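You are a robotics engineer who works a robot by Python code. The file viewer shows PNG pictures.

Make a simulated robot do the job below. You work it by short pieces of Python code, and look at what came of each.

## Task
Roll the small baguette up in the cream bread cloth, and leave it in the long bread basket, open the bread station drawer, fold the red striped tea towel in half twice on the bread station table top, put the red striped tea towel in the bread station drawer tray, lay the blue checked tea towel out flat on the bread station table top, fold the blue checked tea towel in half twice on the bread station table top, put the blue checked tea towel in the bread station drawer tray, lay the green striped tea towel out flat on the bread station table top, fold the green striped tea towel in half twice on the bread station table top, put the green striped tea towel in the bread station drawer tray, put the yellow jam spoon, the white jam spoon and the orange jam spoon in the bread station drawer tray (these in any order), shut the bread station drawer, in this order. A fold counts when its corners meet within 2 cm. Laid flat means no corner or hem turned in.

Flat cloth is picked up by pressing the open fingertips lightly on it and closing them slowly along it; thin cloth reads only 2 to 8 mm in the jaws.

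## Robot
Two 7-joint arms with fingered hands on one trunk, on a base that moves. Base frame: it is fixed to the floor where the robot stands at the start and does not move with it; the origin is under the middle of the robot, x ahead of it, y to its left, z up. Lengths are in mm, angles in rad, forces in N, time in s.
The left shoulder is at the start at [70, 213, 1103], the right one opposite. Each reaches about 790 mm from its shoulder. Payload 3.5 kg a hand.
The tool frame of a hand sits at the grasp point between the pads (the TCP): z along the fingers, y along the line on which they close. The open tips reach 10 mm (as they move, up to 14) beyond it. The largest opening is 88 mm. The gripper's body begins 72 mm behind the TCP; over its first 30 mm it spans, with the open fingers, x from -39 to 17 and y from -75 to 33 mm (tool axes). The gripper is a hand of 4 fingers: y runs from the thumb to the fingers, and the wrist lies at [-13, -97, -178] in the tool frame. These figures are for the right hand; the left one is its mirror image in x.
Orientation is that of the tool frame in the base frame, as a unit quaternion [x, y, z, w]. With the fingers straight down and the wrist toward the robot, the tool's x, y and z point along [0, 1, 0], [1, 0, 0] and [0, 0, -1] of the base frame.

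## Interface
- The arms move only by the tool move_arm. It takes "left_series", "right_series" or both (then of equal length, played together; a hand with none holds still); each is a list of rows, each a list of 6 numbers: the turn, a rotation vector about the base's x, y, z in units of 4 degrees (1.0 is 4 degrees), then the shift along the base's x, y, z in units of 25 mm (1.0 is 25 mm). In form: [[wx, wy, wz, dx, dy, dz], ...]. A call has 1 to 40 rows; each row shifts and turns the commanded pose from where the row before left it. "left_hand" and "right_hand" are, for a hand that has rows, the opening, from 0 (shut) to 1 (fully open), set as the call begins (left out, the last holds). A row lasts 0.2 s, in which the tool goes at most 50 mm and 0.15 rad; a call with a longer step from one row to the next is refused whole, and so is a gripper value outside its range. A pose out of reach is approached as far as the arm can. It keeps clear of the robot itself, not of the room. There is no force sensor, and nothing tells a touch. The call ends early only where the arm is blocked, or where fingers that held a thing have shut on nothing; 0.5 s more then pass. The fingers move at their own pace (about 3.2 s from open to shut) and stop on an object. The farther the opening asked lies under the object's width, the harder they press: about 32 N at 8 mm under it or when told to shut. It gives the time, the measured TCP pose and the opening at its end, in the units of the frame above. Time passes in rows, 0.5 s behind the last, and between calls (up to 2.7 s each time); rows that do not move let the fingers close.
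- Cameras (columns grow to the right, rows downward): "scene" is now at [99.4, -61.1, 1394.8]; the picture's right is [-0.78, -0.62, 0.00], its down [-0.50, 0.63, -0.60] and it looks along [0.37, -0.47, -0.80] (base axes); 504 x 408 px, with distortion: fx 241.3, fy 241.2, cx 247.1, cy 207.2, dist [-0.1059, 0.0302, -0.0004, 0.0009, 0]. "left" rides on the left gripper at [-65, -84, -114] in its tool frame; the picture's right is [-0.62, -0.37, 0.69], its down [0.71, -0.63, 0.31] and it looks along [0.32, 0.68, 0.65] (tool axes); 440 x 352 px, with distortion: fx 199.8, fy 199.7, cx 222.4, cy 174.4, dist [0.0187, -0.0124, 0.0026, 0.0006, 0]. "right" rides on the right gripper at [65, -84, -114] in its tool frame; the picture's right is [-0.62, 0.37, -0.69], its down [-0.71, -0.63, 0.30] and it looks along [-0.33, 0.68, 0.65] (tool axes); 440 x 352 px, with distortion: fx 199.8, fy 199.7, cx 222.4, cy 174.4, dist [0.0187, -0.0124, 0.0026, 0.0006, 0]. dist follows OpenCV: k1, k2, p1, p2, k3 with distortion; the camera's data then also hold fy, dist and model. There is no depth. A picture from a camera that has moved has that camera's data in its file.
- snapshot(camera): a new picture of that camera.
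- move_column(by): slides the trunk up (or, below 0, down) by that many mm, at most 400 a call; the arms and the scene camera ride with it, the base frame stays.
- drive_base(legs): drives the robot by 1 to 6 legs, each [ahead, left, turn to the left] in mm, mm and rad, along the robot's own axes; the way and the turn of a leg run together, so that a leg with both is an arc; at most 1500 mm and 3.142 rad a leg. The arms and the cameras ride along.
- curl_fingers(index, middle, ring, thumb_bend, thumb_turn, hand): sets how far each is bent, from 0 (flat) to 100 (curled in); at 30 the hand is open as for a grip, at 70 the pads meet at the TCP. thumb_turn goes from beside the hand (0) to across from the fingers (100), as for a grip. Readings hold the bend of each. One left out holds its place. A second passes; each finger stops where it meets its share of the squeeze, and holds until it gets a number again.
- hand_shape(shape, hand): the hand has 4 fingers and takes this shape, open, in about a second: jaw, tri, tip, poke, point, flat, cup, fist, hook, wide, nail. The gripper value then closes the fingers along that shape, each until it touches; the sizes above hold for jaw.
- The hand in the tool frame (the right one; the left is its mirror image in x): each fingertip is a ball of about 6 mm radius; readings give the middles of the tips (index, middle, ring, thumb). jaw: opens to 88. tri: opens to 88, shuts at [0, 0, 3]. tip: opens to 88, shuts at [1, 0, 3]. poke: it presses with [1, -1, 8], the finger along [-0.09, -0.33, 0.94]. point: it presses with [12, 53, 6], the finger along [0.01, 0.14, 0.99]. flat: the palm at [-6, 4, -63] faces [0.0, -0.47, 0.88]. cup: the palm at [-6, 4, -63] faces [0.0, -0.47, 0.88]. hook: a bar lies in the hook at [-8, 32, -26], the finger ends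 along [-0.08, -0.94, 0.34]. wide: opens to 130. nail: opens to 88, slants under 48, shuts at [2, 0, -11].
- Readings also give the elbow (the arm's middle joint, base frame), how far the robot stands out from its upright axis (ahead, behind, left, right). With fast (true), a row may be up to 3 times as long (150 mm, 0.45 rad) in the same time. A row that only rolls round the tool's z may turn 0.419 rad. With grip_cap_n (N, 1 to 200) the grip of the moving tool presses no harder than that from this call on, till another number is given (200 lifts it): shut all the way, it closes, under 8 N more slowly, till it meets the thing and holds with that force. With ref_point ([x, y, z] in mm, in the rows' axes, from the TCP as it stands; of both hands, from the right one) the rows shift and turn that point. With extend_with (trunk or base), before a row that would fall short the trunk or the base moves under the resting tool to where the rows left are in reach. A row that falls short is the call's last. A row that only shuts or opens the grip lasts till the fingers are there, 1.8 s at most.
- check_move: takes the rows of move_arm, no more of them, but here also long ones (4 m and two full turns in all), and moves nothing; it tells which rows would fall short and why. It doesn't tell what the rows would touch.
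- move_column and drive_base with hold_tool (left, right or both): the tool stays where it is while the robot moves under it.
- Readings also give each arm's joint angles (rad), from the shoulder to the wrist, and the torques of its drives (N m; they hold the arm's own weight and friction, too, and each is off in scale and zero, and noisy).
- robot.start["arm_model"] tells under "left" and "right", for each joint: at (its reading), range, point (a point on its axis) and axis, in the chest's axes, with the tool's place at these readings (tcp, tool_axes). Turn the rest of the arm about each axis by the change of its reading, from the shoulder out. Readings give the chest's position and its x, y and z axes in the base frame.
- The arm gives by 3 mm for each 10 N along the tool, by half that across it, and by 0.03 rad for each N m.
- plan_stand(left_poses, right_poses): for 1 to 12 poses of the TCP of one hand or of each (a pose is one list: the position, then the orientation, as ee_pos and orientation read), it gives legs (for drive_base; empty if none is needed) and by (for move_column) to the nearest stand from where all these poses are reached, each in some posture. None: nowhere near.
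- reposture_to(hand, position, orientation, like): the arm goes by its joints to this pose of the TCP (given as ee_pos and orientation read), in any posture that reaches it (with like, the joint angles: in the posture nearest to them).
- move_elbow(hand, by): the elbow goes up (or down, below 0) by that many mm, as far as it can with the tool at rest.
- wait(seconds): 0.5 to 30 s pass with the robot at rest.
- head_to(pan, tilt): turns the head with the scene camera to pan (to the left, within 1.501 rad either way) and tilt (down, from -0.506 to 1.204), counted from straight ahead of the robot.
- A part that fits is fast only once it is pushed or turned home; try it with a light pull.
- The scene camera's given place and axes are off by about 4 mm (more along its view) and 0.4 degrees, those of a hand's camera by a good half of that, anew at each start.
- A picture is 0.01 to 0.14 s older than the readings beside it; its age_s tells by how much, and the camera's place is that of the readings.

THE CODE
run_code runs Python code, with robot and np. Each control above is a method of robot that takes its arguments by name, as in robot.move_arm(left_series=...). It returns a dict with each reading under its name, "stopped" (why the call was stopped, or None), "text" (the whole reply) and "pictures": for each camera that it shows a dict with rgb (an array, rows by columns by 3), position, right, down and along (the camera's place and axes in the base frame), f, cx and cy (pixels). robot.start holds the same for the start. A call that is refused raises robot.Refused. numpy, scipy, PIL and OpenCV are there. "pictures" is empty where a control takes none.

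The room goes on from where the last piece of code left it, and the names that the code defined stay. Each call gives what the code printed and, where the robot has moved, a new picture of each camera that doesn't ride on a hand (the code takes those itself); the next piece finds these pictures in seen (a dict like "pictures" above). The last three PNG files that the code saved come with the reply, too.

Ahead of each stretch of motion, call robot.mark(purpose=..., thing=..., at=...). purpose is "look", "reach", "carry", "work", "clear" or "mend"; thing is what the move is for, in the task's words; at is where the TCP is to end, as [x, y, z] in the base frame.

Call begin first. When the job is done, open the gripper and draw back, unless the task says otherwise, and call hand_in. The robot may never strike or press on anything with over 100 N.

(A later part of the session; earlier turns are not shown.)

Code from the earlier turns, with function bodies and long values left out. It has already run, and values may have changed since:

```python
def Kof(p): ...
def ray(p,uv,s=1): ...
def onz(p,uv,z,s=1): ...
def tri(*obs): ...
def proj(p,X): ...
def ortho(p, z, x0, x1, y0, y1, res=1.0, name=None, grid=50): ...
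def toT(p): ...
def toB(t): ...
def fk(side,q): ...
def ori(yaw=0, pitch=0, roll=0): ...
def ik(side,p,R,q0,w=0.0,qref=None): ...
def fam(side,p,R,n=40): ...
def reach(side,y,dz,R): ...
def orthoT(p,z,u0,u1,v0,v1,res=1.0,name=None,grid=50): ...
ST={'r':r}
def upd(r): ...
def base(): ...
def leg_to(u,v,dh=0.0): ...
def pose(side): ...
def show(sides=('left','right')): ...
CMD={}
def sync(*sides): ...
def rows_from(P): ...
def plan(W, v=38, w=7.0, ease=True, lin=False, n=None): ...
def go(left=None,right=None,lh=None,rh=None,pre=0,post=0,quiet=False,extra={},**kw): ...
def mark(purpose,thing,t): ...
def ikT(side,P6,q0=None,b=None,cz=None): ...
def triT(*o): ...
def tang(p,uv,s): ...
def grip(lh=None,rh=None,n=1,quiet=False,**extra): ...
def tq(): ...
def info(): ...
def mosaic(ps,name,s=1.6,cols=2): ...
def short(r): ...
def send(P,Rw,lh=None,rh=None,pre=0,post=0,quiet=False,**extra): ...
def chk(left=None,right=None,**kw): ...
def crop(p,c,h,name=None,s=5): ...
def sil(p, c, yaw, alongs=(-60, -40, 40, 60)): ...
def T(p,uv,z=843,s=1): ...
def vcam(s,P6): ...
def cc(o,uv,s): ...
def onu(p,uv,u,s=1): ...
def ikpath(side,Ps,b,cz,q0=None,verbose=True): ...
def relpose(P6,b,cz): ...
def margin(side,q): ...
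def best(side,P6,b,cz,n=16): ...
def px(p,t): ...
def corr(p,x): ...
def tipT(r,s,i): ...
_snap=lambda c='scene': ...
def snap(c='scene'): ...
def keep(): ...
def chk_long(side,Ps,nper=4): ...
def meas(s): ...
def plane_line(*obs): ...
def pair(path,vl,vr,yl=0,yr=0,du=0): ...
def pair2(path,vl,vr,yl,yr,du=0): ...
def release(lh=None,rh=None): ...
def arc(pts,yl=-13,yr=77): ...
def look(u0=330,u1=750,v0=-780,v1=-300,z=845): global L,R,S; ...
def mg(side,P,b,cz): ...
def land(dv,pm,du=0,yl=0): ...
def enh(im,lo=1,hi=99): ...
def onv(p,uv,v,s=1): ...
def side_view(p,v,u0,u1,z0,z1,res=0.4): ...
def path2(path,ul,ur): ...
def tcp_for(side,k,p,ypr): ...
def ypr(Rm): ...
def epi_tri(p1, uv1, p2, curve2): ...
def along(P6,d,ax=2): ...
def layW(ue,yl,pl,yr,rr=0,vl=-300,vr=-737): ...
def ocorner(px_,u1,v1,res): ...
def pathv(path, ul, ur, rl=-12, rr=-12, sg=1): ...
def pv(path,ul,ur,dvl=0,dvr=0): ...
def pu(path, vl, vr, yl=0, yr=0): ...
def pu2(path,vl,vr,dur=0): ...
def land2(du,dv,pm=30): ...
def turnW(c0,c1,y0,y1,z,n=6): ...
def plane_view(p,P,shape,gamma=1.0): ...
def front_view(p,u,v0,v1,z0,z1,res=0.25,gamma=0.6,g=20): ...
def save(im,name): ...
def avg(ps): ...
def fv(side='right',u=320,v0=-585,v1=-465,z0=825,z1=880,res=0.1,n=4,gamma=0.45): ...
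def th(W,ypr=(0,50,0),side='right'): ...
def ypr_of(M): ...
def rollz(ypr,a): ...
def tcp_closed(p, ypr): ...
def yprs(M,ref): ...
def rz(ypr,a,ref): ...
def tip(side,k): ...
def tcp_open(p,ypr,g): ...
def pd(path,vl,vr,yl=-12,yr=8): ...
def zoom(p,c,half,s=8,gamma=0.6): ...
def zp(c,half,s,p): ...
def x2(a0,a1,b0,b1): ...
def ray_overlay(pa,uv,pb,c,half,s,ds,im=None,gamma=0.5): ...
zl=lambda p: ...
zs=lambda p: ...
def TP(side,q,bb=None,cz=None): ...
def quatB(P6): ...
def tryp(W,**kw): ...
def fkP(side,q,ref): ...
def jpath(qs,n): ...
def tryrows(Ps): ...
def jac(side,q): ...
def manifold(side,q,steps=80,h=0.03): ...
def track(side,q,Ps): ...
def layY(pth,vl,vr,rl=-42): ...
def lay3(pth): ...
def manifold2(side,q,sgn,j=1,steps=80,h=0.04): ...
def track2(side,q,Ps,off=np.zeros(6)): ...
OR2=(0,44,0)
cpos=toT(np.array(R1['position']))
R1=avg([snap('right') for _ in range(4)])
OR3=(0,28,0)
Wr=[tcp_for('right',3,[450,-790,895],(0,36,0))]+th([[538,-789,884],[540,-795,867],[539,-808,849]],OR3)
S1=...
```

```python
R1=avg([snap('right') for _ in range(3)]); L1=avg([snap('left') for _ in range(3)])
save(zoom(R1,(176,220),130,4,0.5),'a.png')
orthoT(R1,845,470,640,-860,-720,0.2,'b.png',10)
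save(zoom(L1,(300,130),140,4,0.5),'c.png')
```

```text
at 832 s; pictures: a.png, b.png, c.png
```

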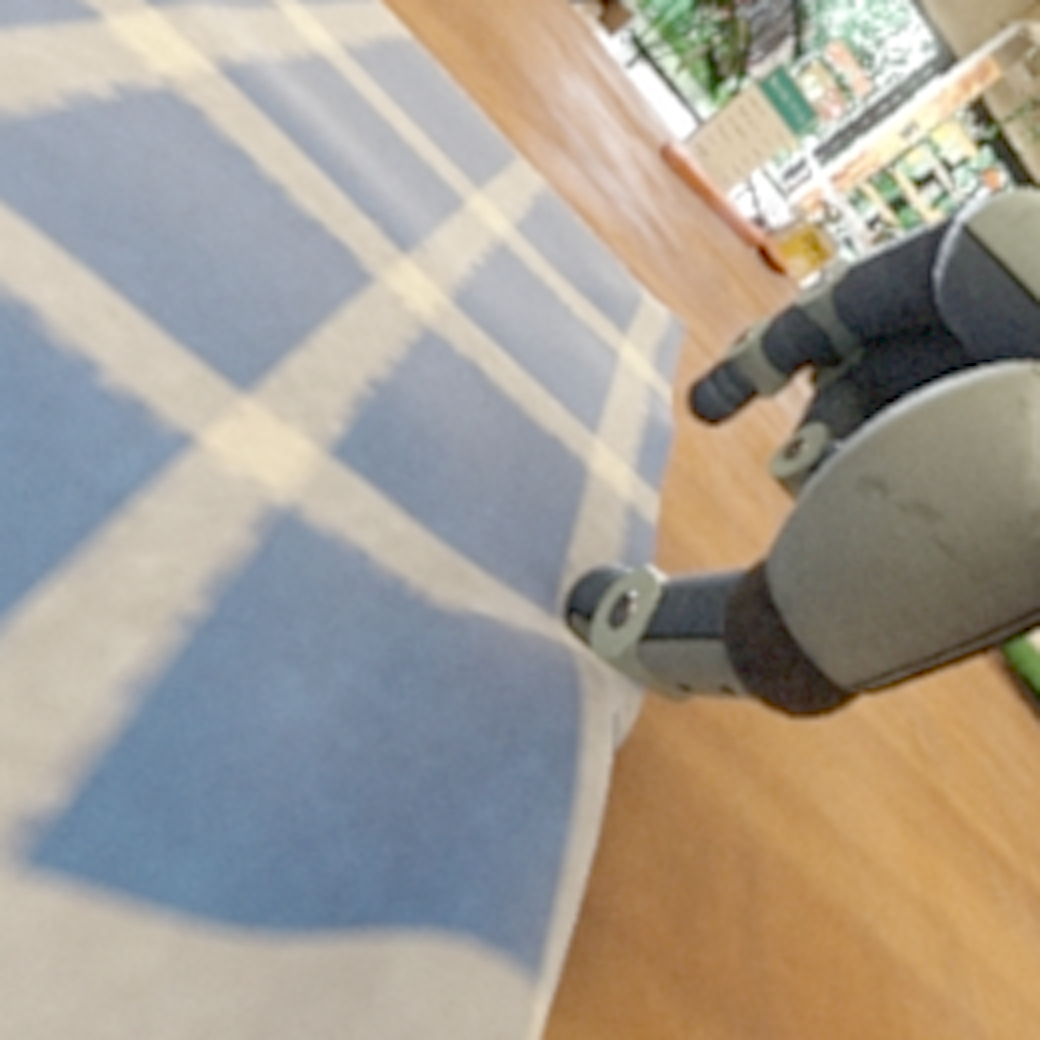

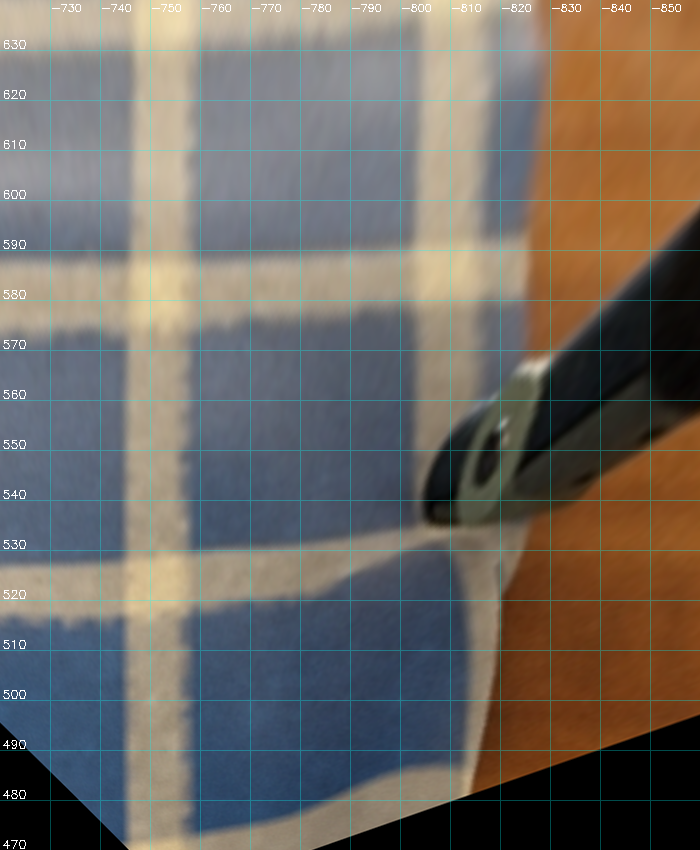

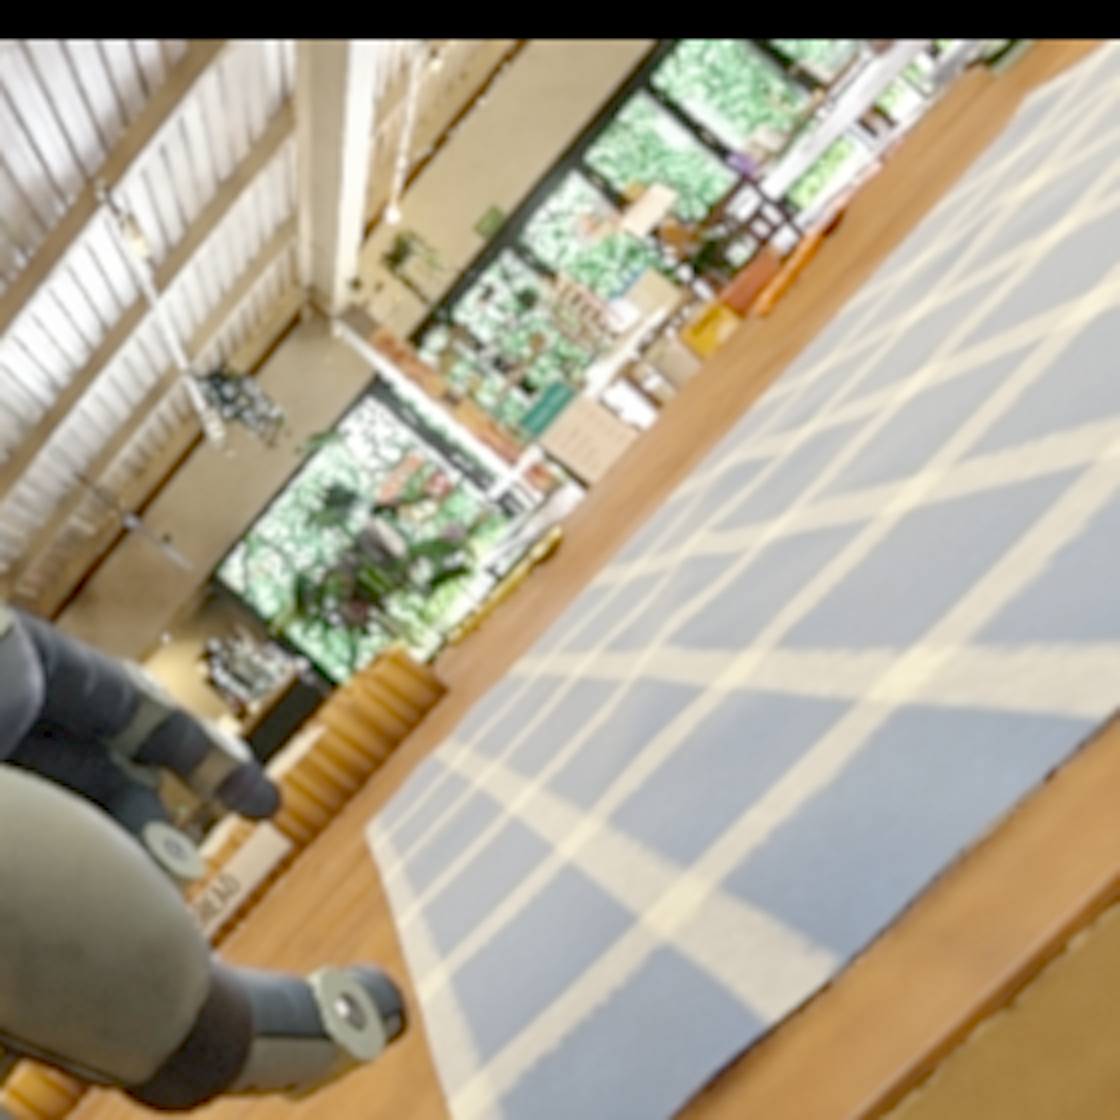

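```python
mark('mend','blue checked tea towel',[385,-785,862])
Wr=th([[534,-808,875]],OR3)+[tcp_for('right',3,[430,-795,895],(0,38,0)),tcp_for('right',3,[358,-787,878],OR2)]+th([[350,-786,858],[358,-786,851.5]],OR2)
if chk(right=Wr,v=34,w=8):
    go(right=Wr,v=34,w=8,post=1); print(tip('right',3))
    R1=avg([snap('right') for _ in range(4)])
    save(front_view(R1,371,-850,-720,830,900,res=0.12,gamma=0.45,g=10),'a.png')
    print(toT(np.array(R1['position'])))
```

```text
9 rows: every row is in reach
t 834.0 stopped None base [-148.63 -564.      0.01] chest z 1223.3
  right [ 375.3 -786.6  871.5] ypr [-0.1 44.   0.4] gap 37.8 bend [53.0, 93.0, 95.0, 53.0, 100.0] elbow [  70. -983. 1073.] q [ 0.83  0.87  1.18  1.8  -1.25  0.65 -2.26]
   err right [ 0.6 -0.3  0.1 -0.1 -0.   0.4]
[ 358.55 -786.28  851.58]
[ 236.35 -722.2   895.2 ]
at 834 s; pictures: scene, a.png
```

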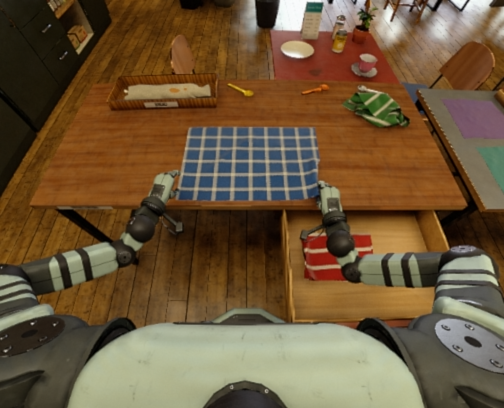

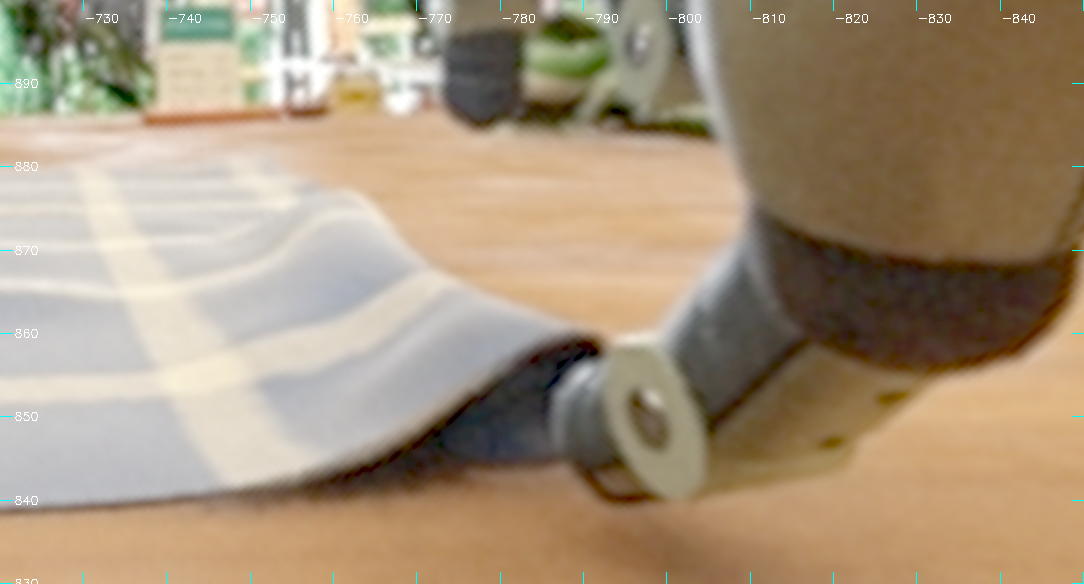

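```python
go(right=th([[366,-785.5,850.8],[377,-785.5,851]],OR2),v=7,post=1); print(tip('right',3))
R1=avg([snap('right') for _ in range(4)])
save(front_view(R1,373,-850,-720,830,900,res=0.12,gamma=0.45,g=10),'a.png')
save(zoom(R1,px(R1,tip('right',3)),35,14,0.45),'b.png')
```

```text
t 835.1 stopped None base [-148.63 -564.      0.01] chest z 1223.2
  right [ 394.1 -786.5  871.1] ypr [-0.1 43.9  0.3] gap 37.8 bend [53.0, 93.0, 95.0, 53.0, 100.0] elbow [  78. -979. 1077.] q [ 0.87  0.86  1.19  1.74 -1.18  0.67 -2.18]
   err right [ 0.3 -0.7  0.2 -0.1 -0.1  0.3]
[ 377.28 -786.17  851.2 ]
at 835 s; pictures: scene, a.png, b.png
```

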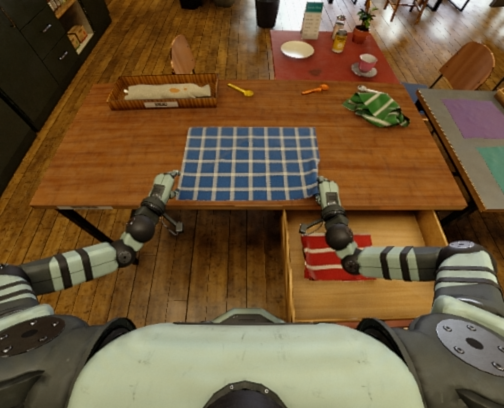

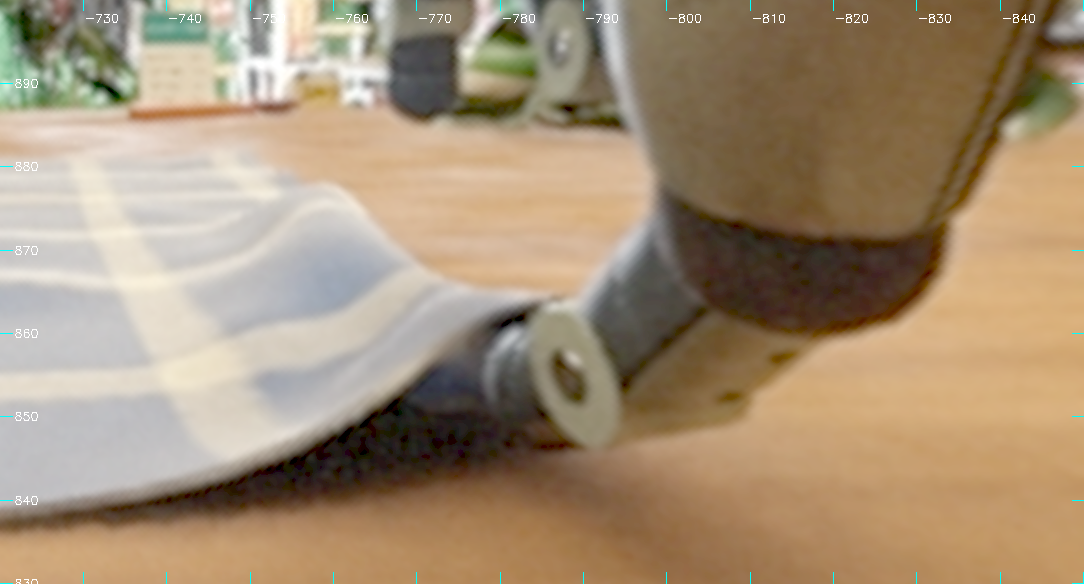

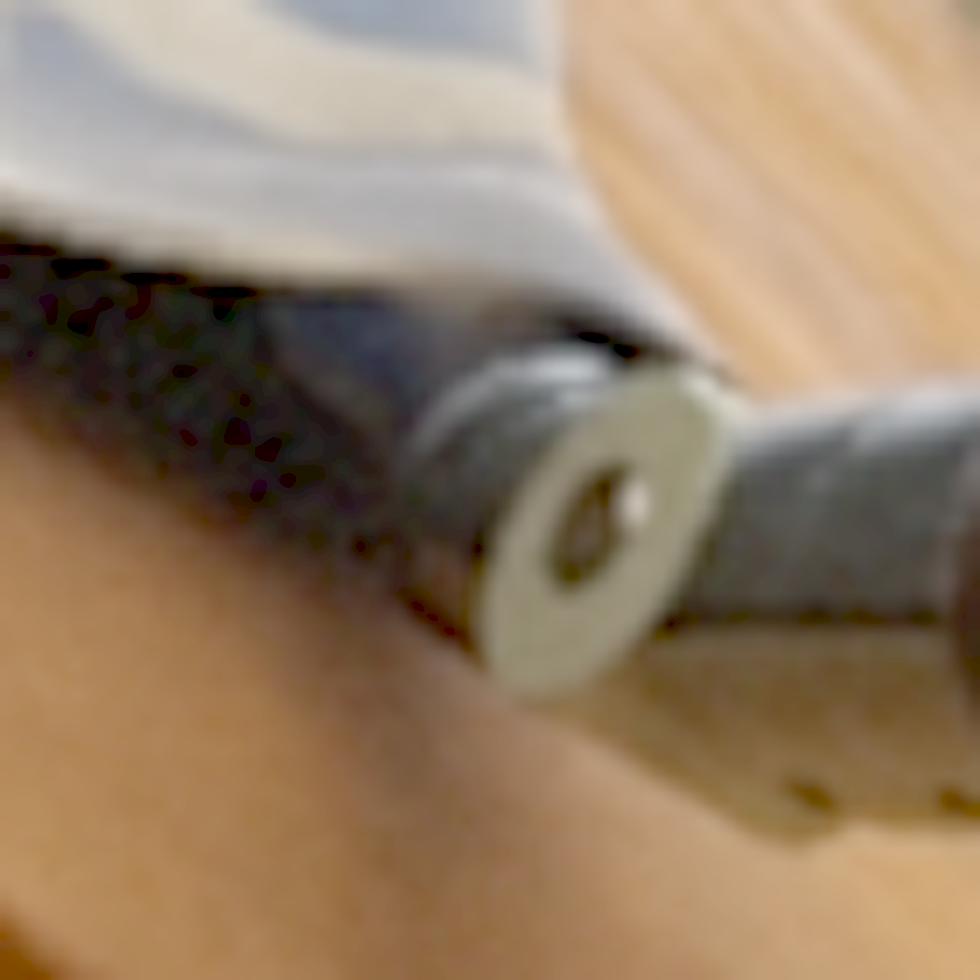

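```python
go(right=th([[379,-785.5,857],[383,-786,866]],OR2),v=7,post=1); print(tip('right',3))
R1=avg([snap('right') for _ in range(4)])
save(front_view(R1,378,-850,-720,830,900,res=0.12,gamma=0.45,g=10),'a.png')
save(zoom(R1,px(R1,tip('right',3)),45,11,0.4),'b.png')
```

```text
t 836.3 stopped None base [-148.63 -564.      0.01] chest z 1223.2
  right [ 400.2 -786.9  885.9] ypr [-0.1 43.9  0.3] gap 37.8 bend [53.0, 93.0, 95.0, 53.0, 100.0] elbow [  79. -984. 1086.] q [ 0.9   0.88  1.2   1.78 -1.14  0.7  -2.18]
   err right [ 0.5 -0.6 -0.  -0.1 -0.1  0.3]
[ 383.43 -786.52  866.  ]
at 836 s; pictures: scene, a.png, b.png
```

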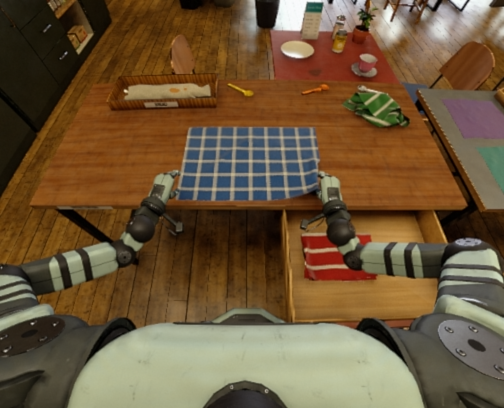

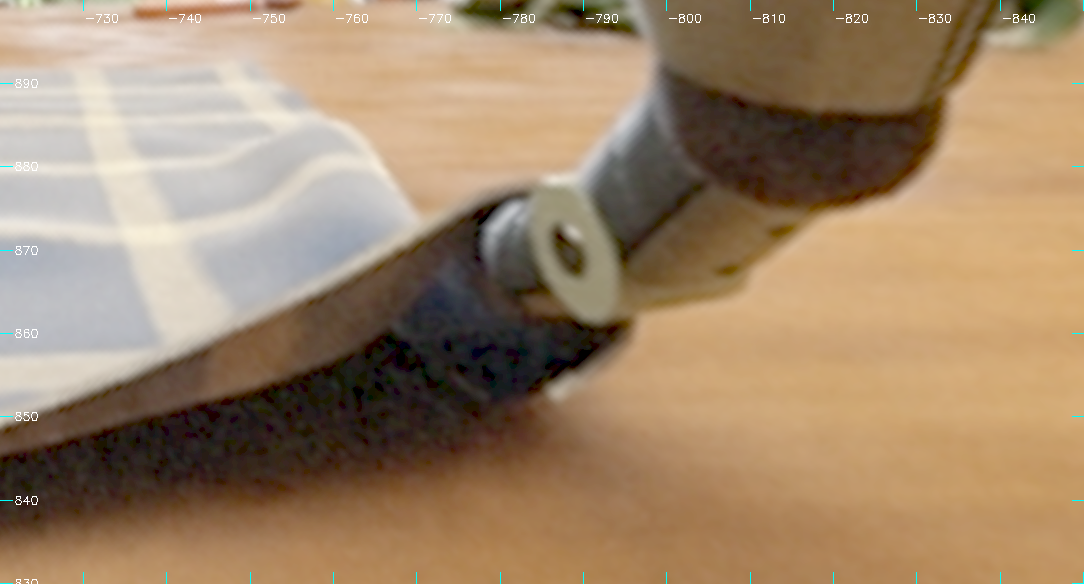

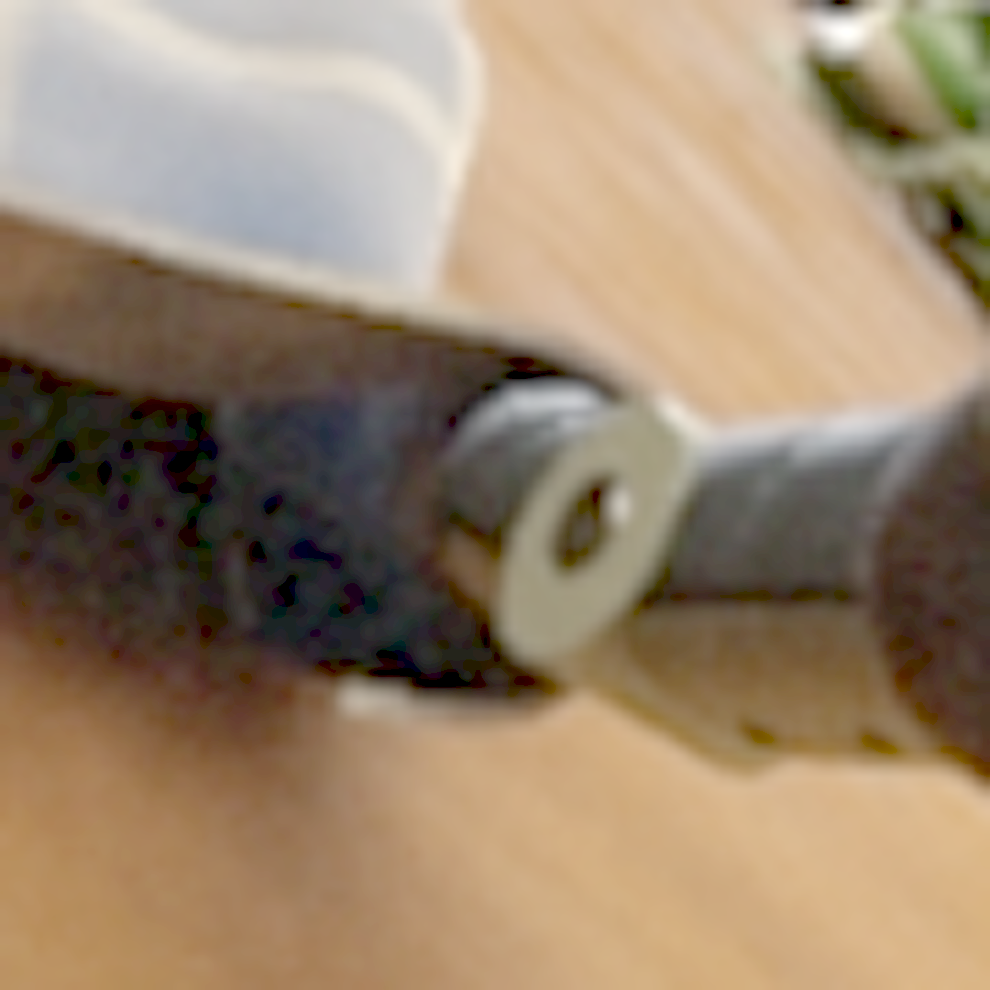

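```python
P=tcp_closed([383,-787,866],(0,42,0))
go(right=[P],rh=0,n=7,post=2,extra=dict(grip_cap_n=9),quiet=True)
grip(rh=0,grip_cap_n=9)
go(right=[[388,-788,890,0,44,0],[392,-788,908,0,46,0]],v=14,post=1)
R1=avg([snap('right') for _ in range(4)]); S1=avg([snap('scene') for _ in range(2)])
save(front_view(R1,390,-850,-720,830,930,res=0.12,gamma=0.45,g=10),'a.png')
save(zoom(S1,px(S1,[440,-790,860]),35,14,0.6),'b.png')
```

```text
t 839.6 stopped None base [-148.63 -564.      0.01] chest z 1223.2
  right [ 385.8 -787.1  872.5] ypr [-0.3 42.3  0.2] gap 0.0 bend [68.0, 98.0, 100.0, 32.0, 100.0] elbow [  76. -985. 1081.] q [ 0.88  0.88  1.18  1.79 -1.17  0.7  -2.2 ]
   tips [[1.1, 4.1, 3.7], [-7.3, -2.1, -46.3], [-21.3, -5.6, -54.2], [-2.6, -2.8, 3.6]] err [ 1.  -0.1  0.2 -0.3  0.3  0.2]
t 841.2 stopped None base [-148.63 -564.      0.01] chest z 1222.5
  right [ 392.3 -788.3  908.7] ypr [-0.  45.8  0.1] gap 0.0 bend [70.0, 100.0, 100.0, 19.0, 100.0] elbow [  74. -992. 1090.] q [ 0.9   0.92  1.21  1.87 -1.21  0.68 -2.28]
   err right [ 0.3 -0.3  0.7 -0.  -0.2  0.1]
at 844 s; pictures: scene, a.png, b.png
```

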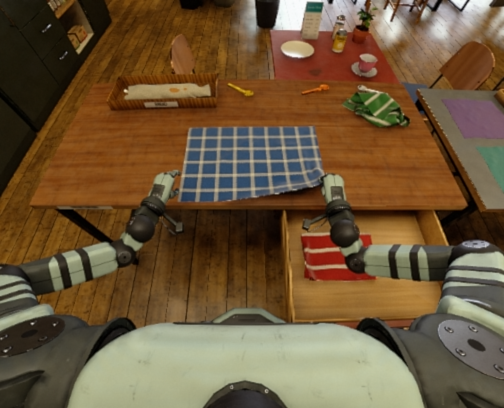

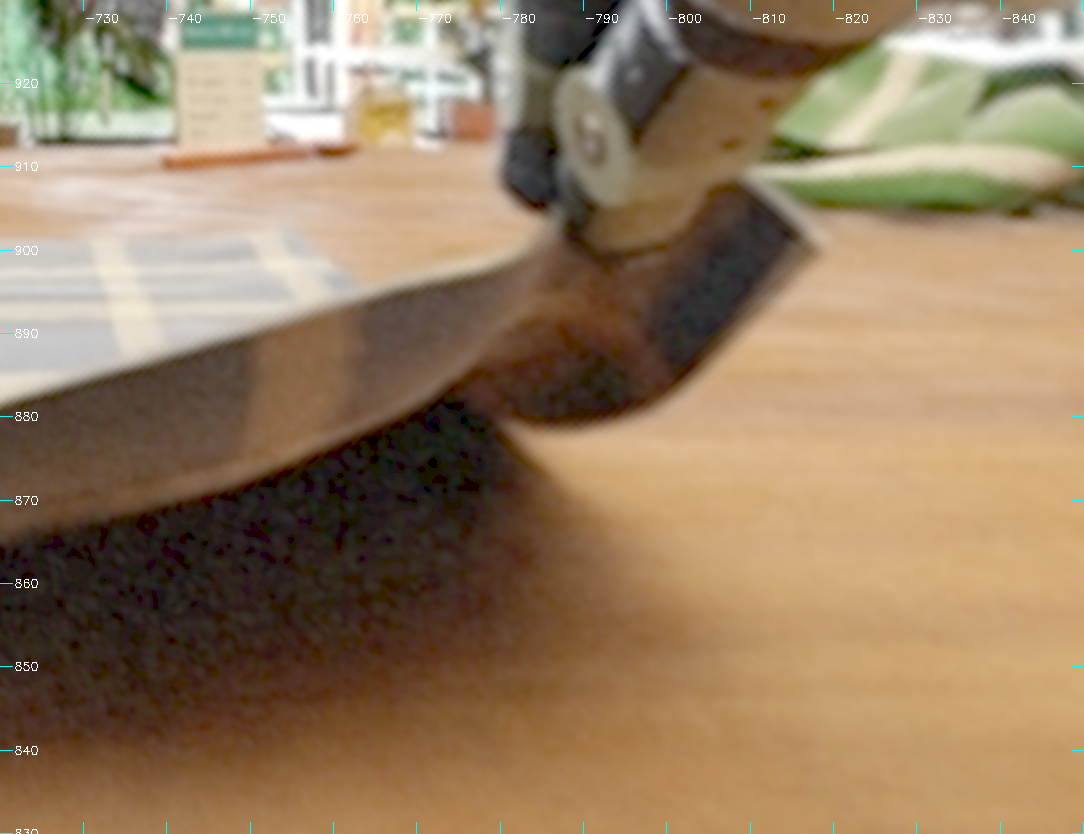

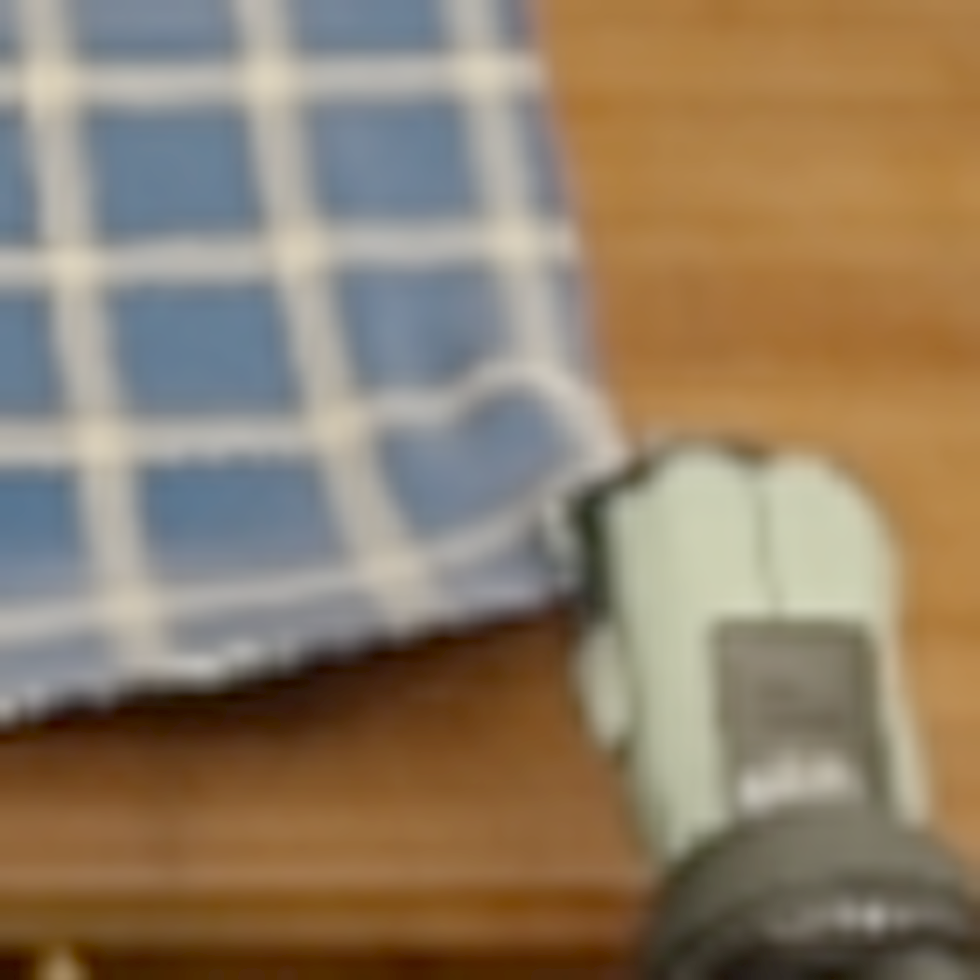

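```python
mark('work','blue checked tea towel',[370,-785,860])
go(right=[[380,-786,882,0,42,0],[370,-784,860,0,38,0]],v=14,post=1)
R1=avg([snap('right') for _ in range(3)])
save(front_view(R1,368,-850,-720,830,900,res=0.12,gamma=0.45,g=10),'a.png')
print(ST['r']['right_fingertips'],tip('right',3),tip('right',0))
S1=avg([snap('scene') for _ in range(2)]); orthoT(S1,844,300,740,-900,-250,0.6,'b.png',50)
```

```text
t 846.2 stopped None base [-148.63 -564.      0.01] chest z 1222.5
  right [ 370.8 -784.6  860.3] ypr [-0.3 38.   0.2] gap 0.0 bend [71.0, 100.0, 100.0, 23.0, 100.0] elbow [  72. -988. 1083.] q [ 0.87  0.9   1.17  1.84 -1.12  0.74 -2.19]
   err right [ 0.8 -0.6  0.3 -0.3  0.   0.2]
[[3.5, 0.6, 2.4], [-8.1, -0.8, -49.2], [-20.5, -3.9, -55.3], [-4.6, -1.8, 2.4]] [ 370.84 -789.18  857.29] [ 372.75 -781.09  858.79]
at 847 s; pictures: scene, a.png, b.png
```

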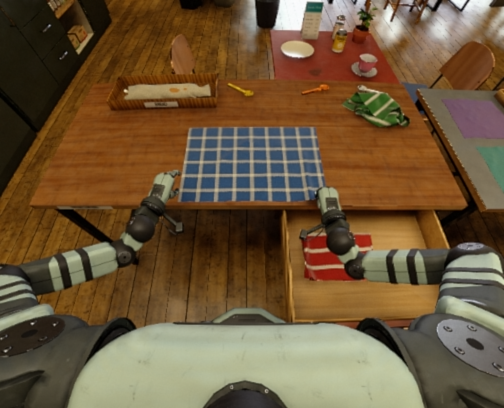

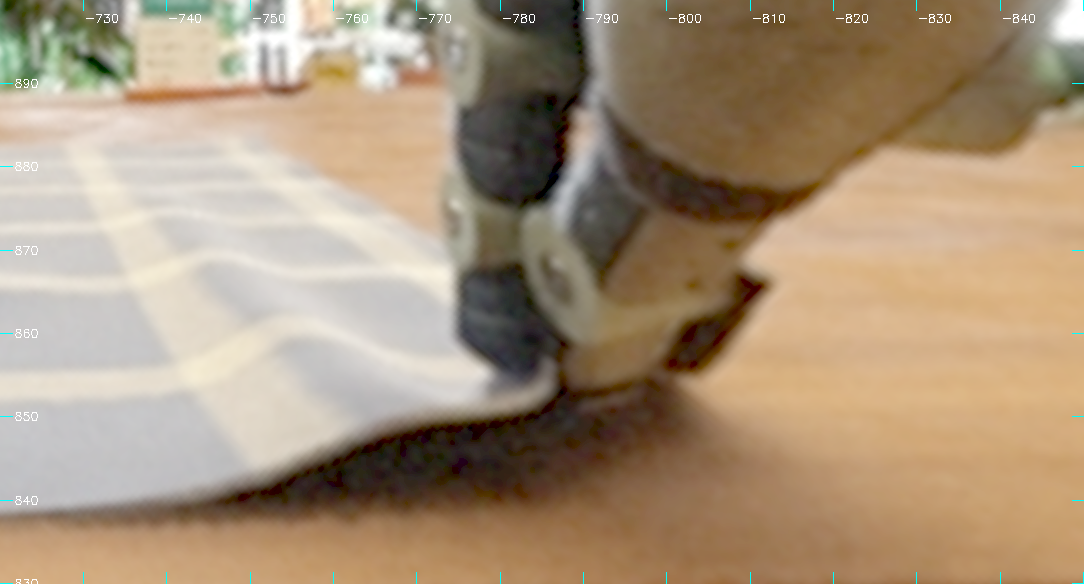

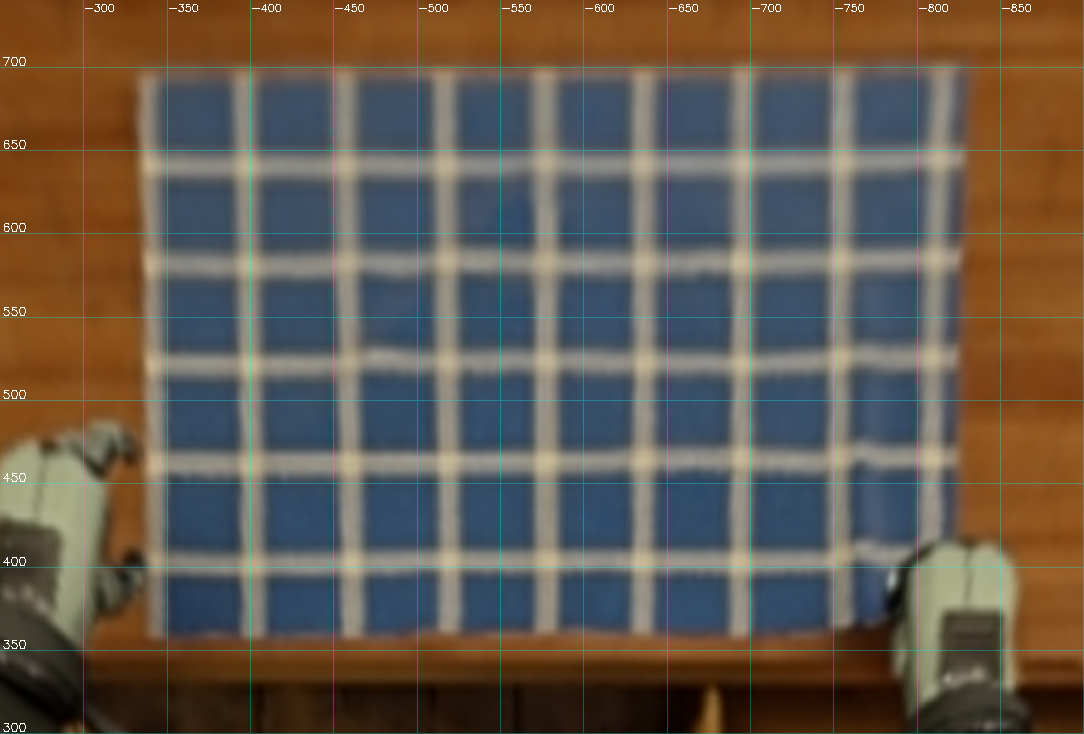

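```python
go(right=[[367,-791,859,0,38,0]],v=8,quiet=True)
mark('clear','blue checked tea towel',[385,-812,905])
go(right=[[362,-791,866,0,38,0],[352,-792,872,0,40,0]],rh=0.42,n=7,post=1,quiet=True); print(ST['r']['right_finger_gap'])
go(right=[[352,-798,892,0,42,0],tcp_open([374,-812,884],(0,44,0),0.42)],v=20,post=1)
upd(robot.wait(seconds=1.5))
S1=avg([snap('scene') for _ in range(3)]); R1=avg([snap('right') for _ in range(3)]); L1=avg([snap('left') for _ in range(3)])
orthoT(S1,844,300,740,-900,-250,0.6,'a.png',50)
orthoT(R1,844,330,500,-870,-700,0.2,'b.png',10)
orthoT(L1,844,330,500,-470,-300,0.2,'c.png',10)
```

```text
37.4
t 850.5 stopped None base [-148.63 -564.      0.01] chest z 1222.9
  right [ 390.5 -812.1  902.8] ypr [-0.2 43.7  0.3] gap 37.4 bend [52.0, 93.0, 95.0, 54.0, 100.0] elbow [   63. -1006.  1104.] q [ 0.93  0.99  1.2   1.87 -1.11  0.67 -2.17]
   err right [ 0.6 -0.1 -0.  -0.2 -0.3  0.3]
at 852 s; pictures: scene, a.png, b.png, c.png
```

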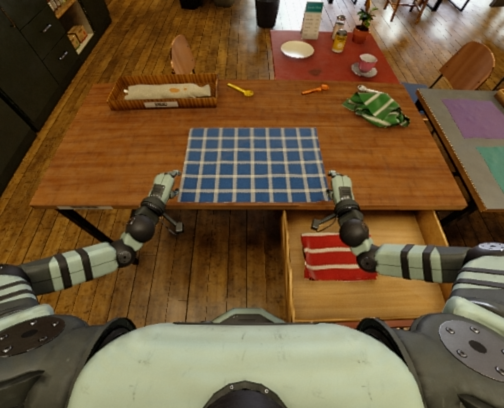

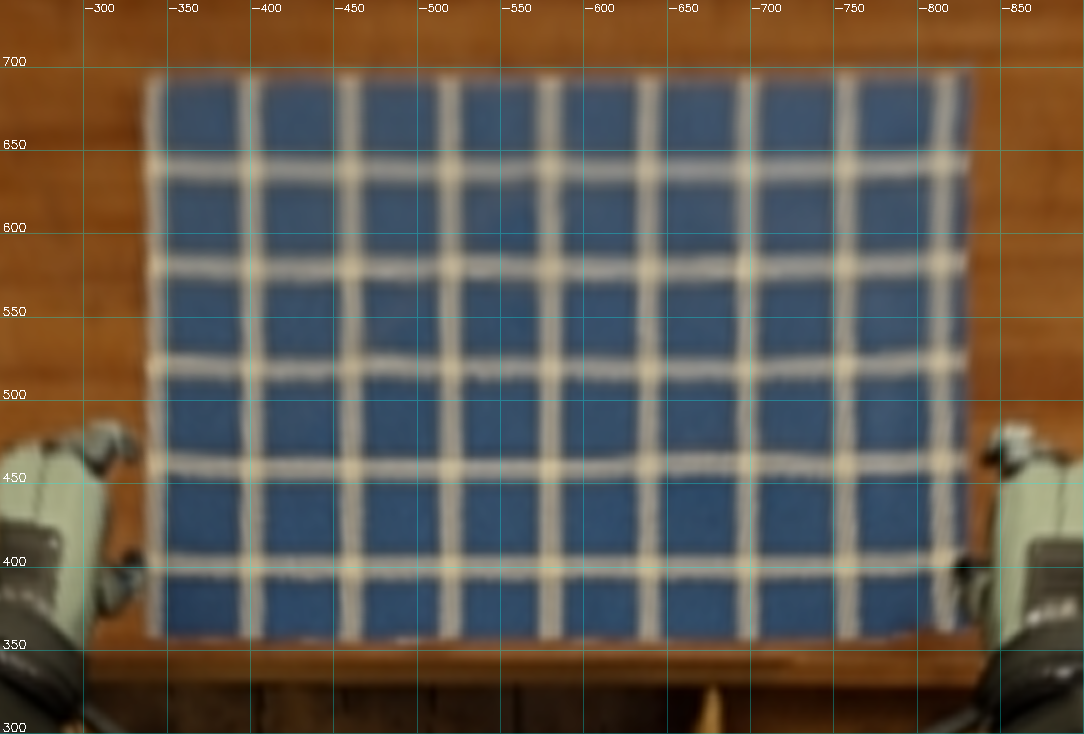

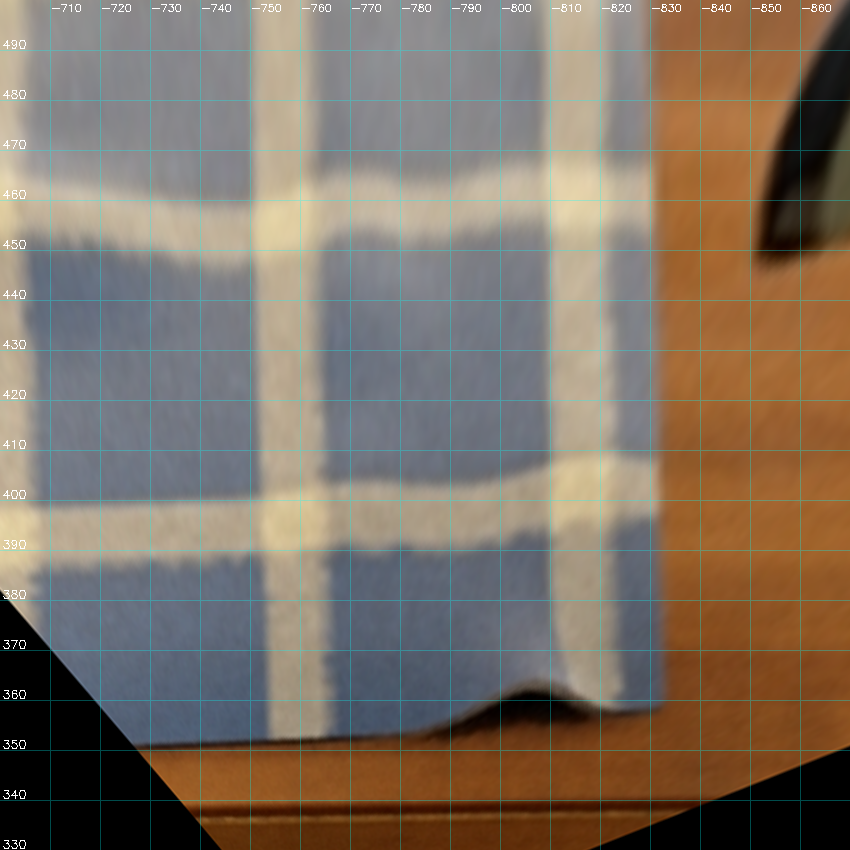

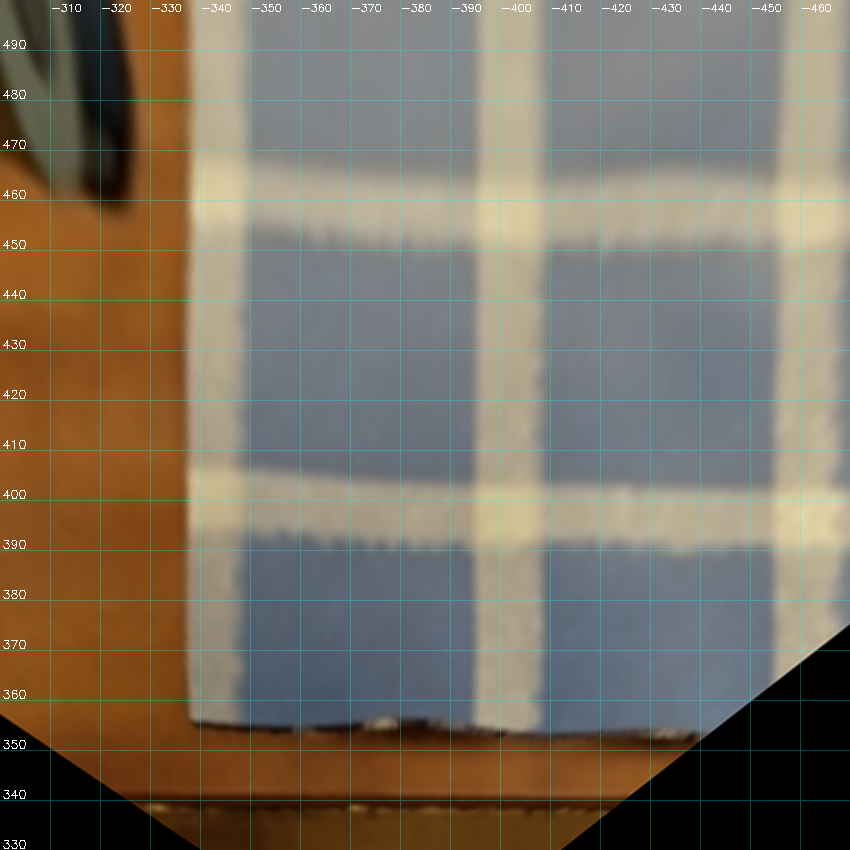

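```python
upd(robot.wait(seconds=1.5))
OLd=(-12,42,0); ORd=(0,42,0)
mark('work','blue checked tea towel',[368,-812,868])
Wl=th([[387,-356,862],[387,-356,849]],OLd,'left'); Wr=th([[387,-813,862],[387,-813,847.5]],ORd,'right')
go(left=Wl,right=Wr,v=16,post=1)
print(tip('left',3),tip('right',3)); info()
```

```text
t 855.5 stopped None base [-148.63 -564.      0.01] chest z 1223.0
  left [ 404.5 -360.4  868.4] ypr [-11.8  42.   -0.3] gap 37.2 bend [52.0, 93.0, 95.0, 53.0, 100.0] elbow [  38. -130. 1061.] q [ 0.62  0.92  1.66  1.74 -0.71  0.4  -2.17]
  right [ 404.7 -813.8  867.9] ypr [-0.3 42.3  0.2] gap 38.2 bend [52.0, 93.0, 95.0, 51.0, 100.0] elbow [  74. -993. 1092.] q [ 0.91  0.92  1.19  1.71 -1.04  0.65 -2.05]
   err left [-0.  -0.   0.4  0.2  0.  -0.3]
   err right [ 0.8 -0.7  0.5 -0.3  0.3  0.2]
[ 387.57 -356.32  850.33] [ 388.22 -813.4   849.34]
left err [-0.  -0.   0.4  0.2  0.  -0.3] z 868.4 tq [8.19, 3.43, 3.18, 2.38, -1.03, 0.01, -0.29] bend [52.0, 93.0, 95.0, 53.0, 100.0] tipz [3.9, -39.4, -46.2, 1.8] gap 37.2
right err [ 0.8 -0.7  0.5 -0.3  0.3  0.2] z 867.9 tq [5.85, 3.9, 4.4, 2.26, -1.57, -0.36, -0.02] bend [52.0, 93.0, 95.0, 51.0, 100.0] tipz [3.3, -39.9, -46.2, 2.6] gap 38.2
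at 856 s; pictures: scene
```

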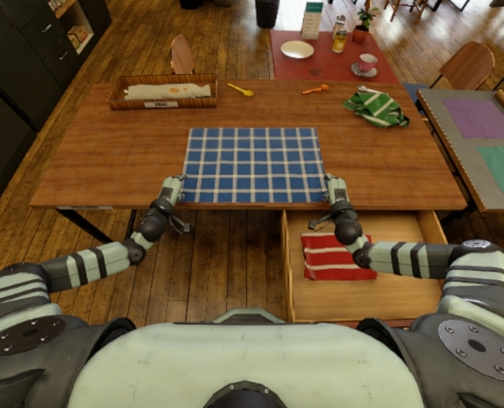

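```python
l=CMD['left'].copy(); r_=CMD['right'].copy()
l[0]-=37; r_[0]-=38; l[1]+=0.5; r_[1]-=1
go(left=[list(l)],right=[list(r_)],v=10,post=1)
print(tip('left',3),tip('right',3))
OLg=(-12,48,0); ORg=(2,48,0)
Wl=[tcp_open(p,o,0.5) for p,o in (([349,-355,866],OLd),([308,-352,866],(-12,46,0)),([298,-351,838],OLg),([304,-351,822],OLg))]
Wr=[tcp_open(p,o,0.5) for p,o in (([349,-814,866],ORd),([308,-817,866],(1,46,0)),([298,-818,838],ORg),([304,-818,822],ORg))]
ok=chk(left=Wl,right=Wr,v=22,w=8)
```

```text
t 857.1 stopped None base [-148.63 -564.      0.01] chest z 1223.1
  left [ 367.6 -359.4  867.9] ypr [-11.9  42.1  -0.2] gap 35.5 bend [52.0, 93.0, 95.0, 55.0, 100.0] elbow [  22. -120. 1064.] q [ 0.57  0.98  1.62  1.85 -0.83  0.4  -2.24]
  right [ 366.8 -815.1  867.8] ypr [-0.3 42.3  0.2] gap 36.1 bend [52.0, 93.0, 95.0, 55.0, 100.0] elbow [   60. -1001.  1090.] q [ 0.86  0.96  1.13  1.82 -1.2   0.63 -2.18]
   err left [ 0.1  0.4 -0.1  0.1  0.1 -0.2]
   err right [ 0.8 -1.   0.4 -0.3  0.3  0.2]
[ 352.45 -356.24  850.07] [ 350.42 -814.95  849.24]
6 rows: every row is in reach
at 857 s; pictures: scene
```

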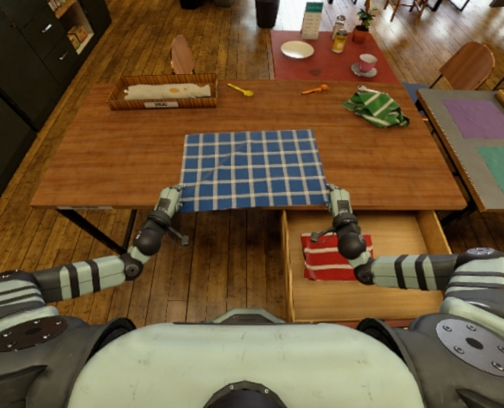

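```python
S1=avg([snap('scene') for _ in range(3)]); R1=avg([snap('right') for _ in range(3)]); L1=avg([snap('left') for _ in range(3)])
orthoT(S1,844,290,730,-900,-250,0.6,'a.png',50)
orthoT(R1,844,300,470,-870,-700,0.2,'b.png',10)
orthoT(L1,844,300,470,-470,-300,0.2,'c.png',10)
```

```text
at 857 s; pictures: a.png, b.png, c.png
```

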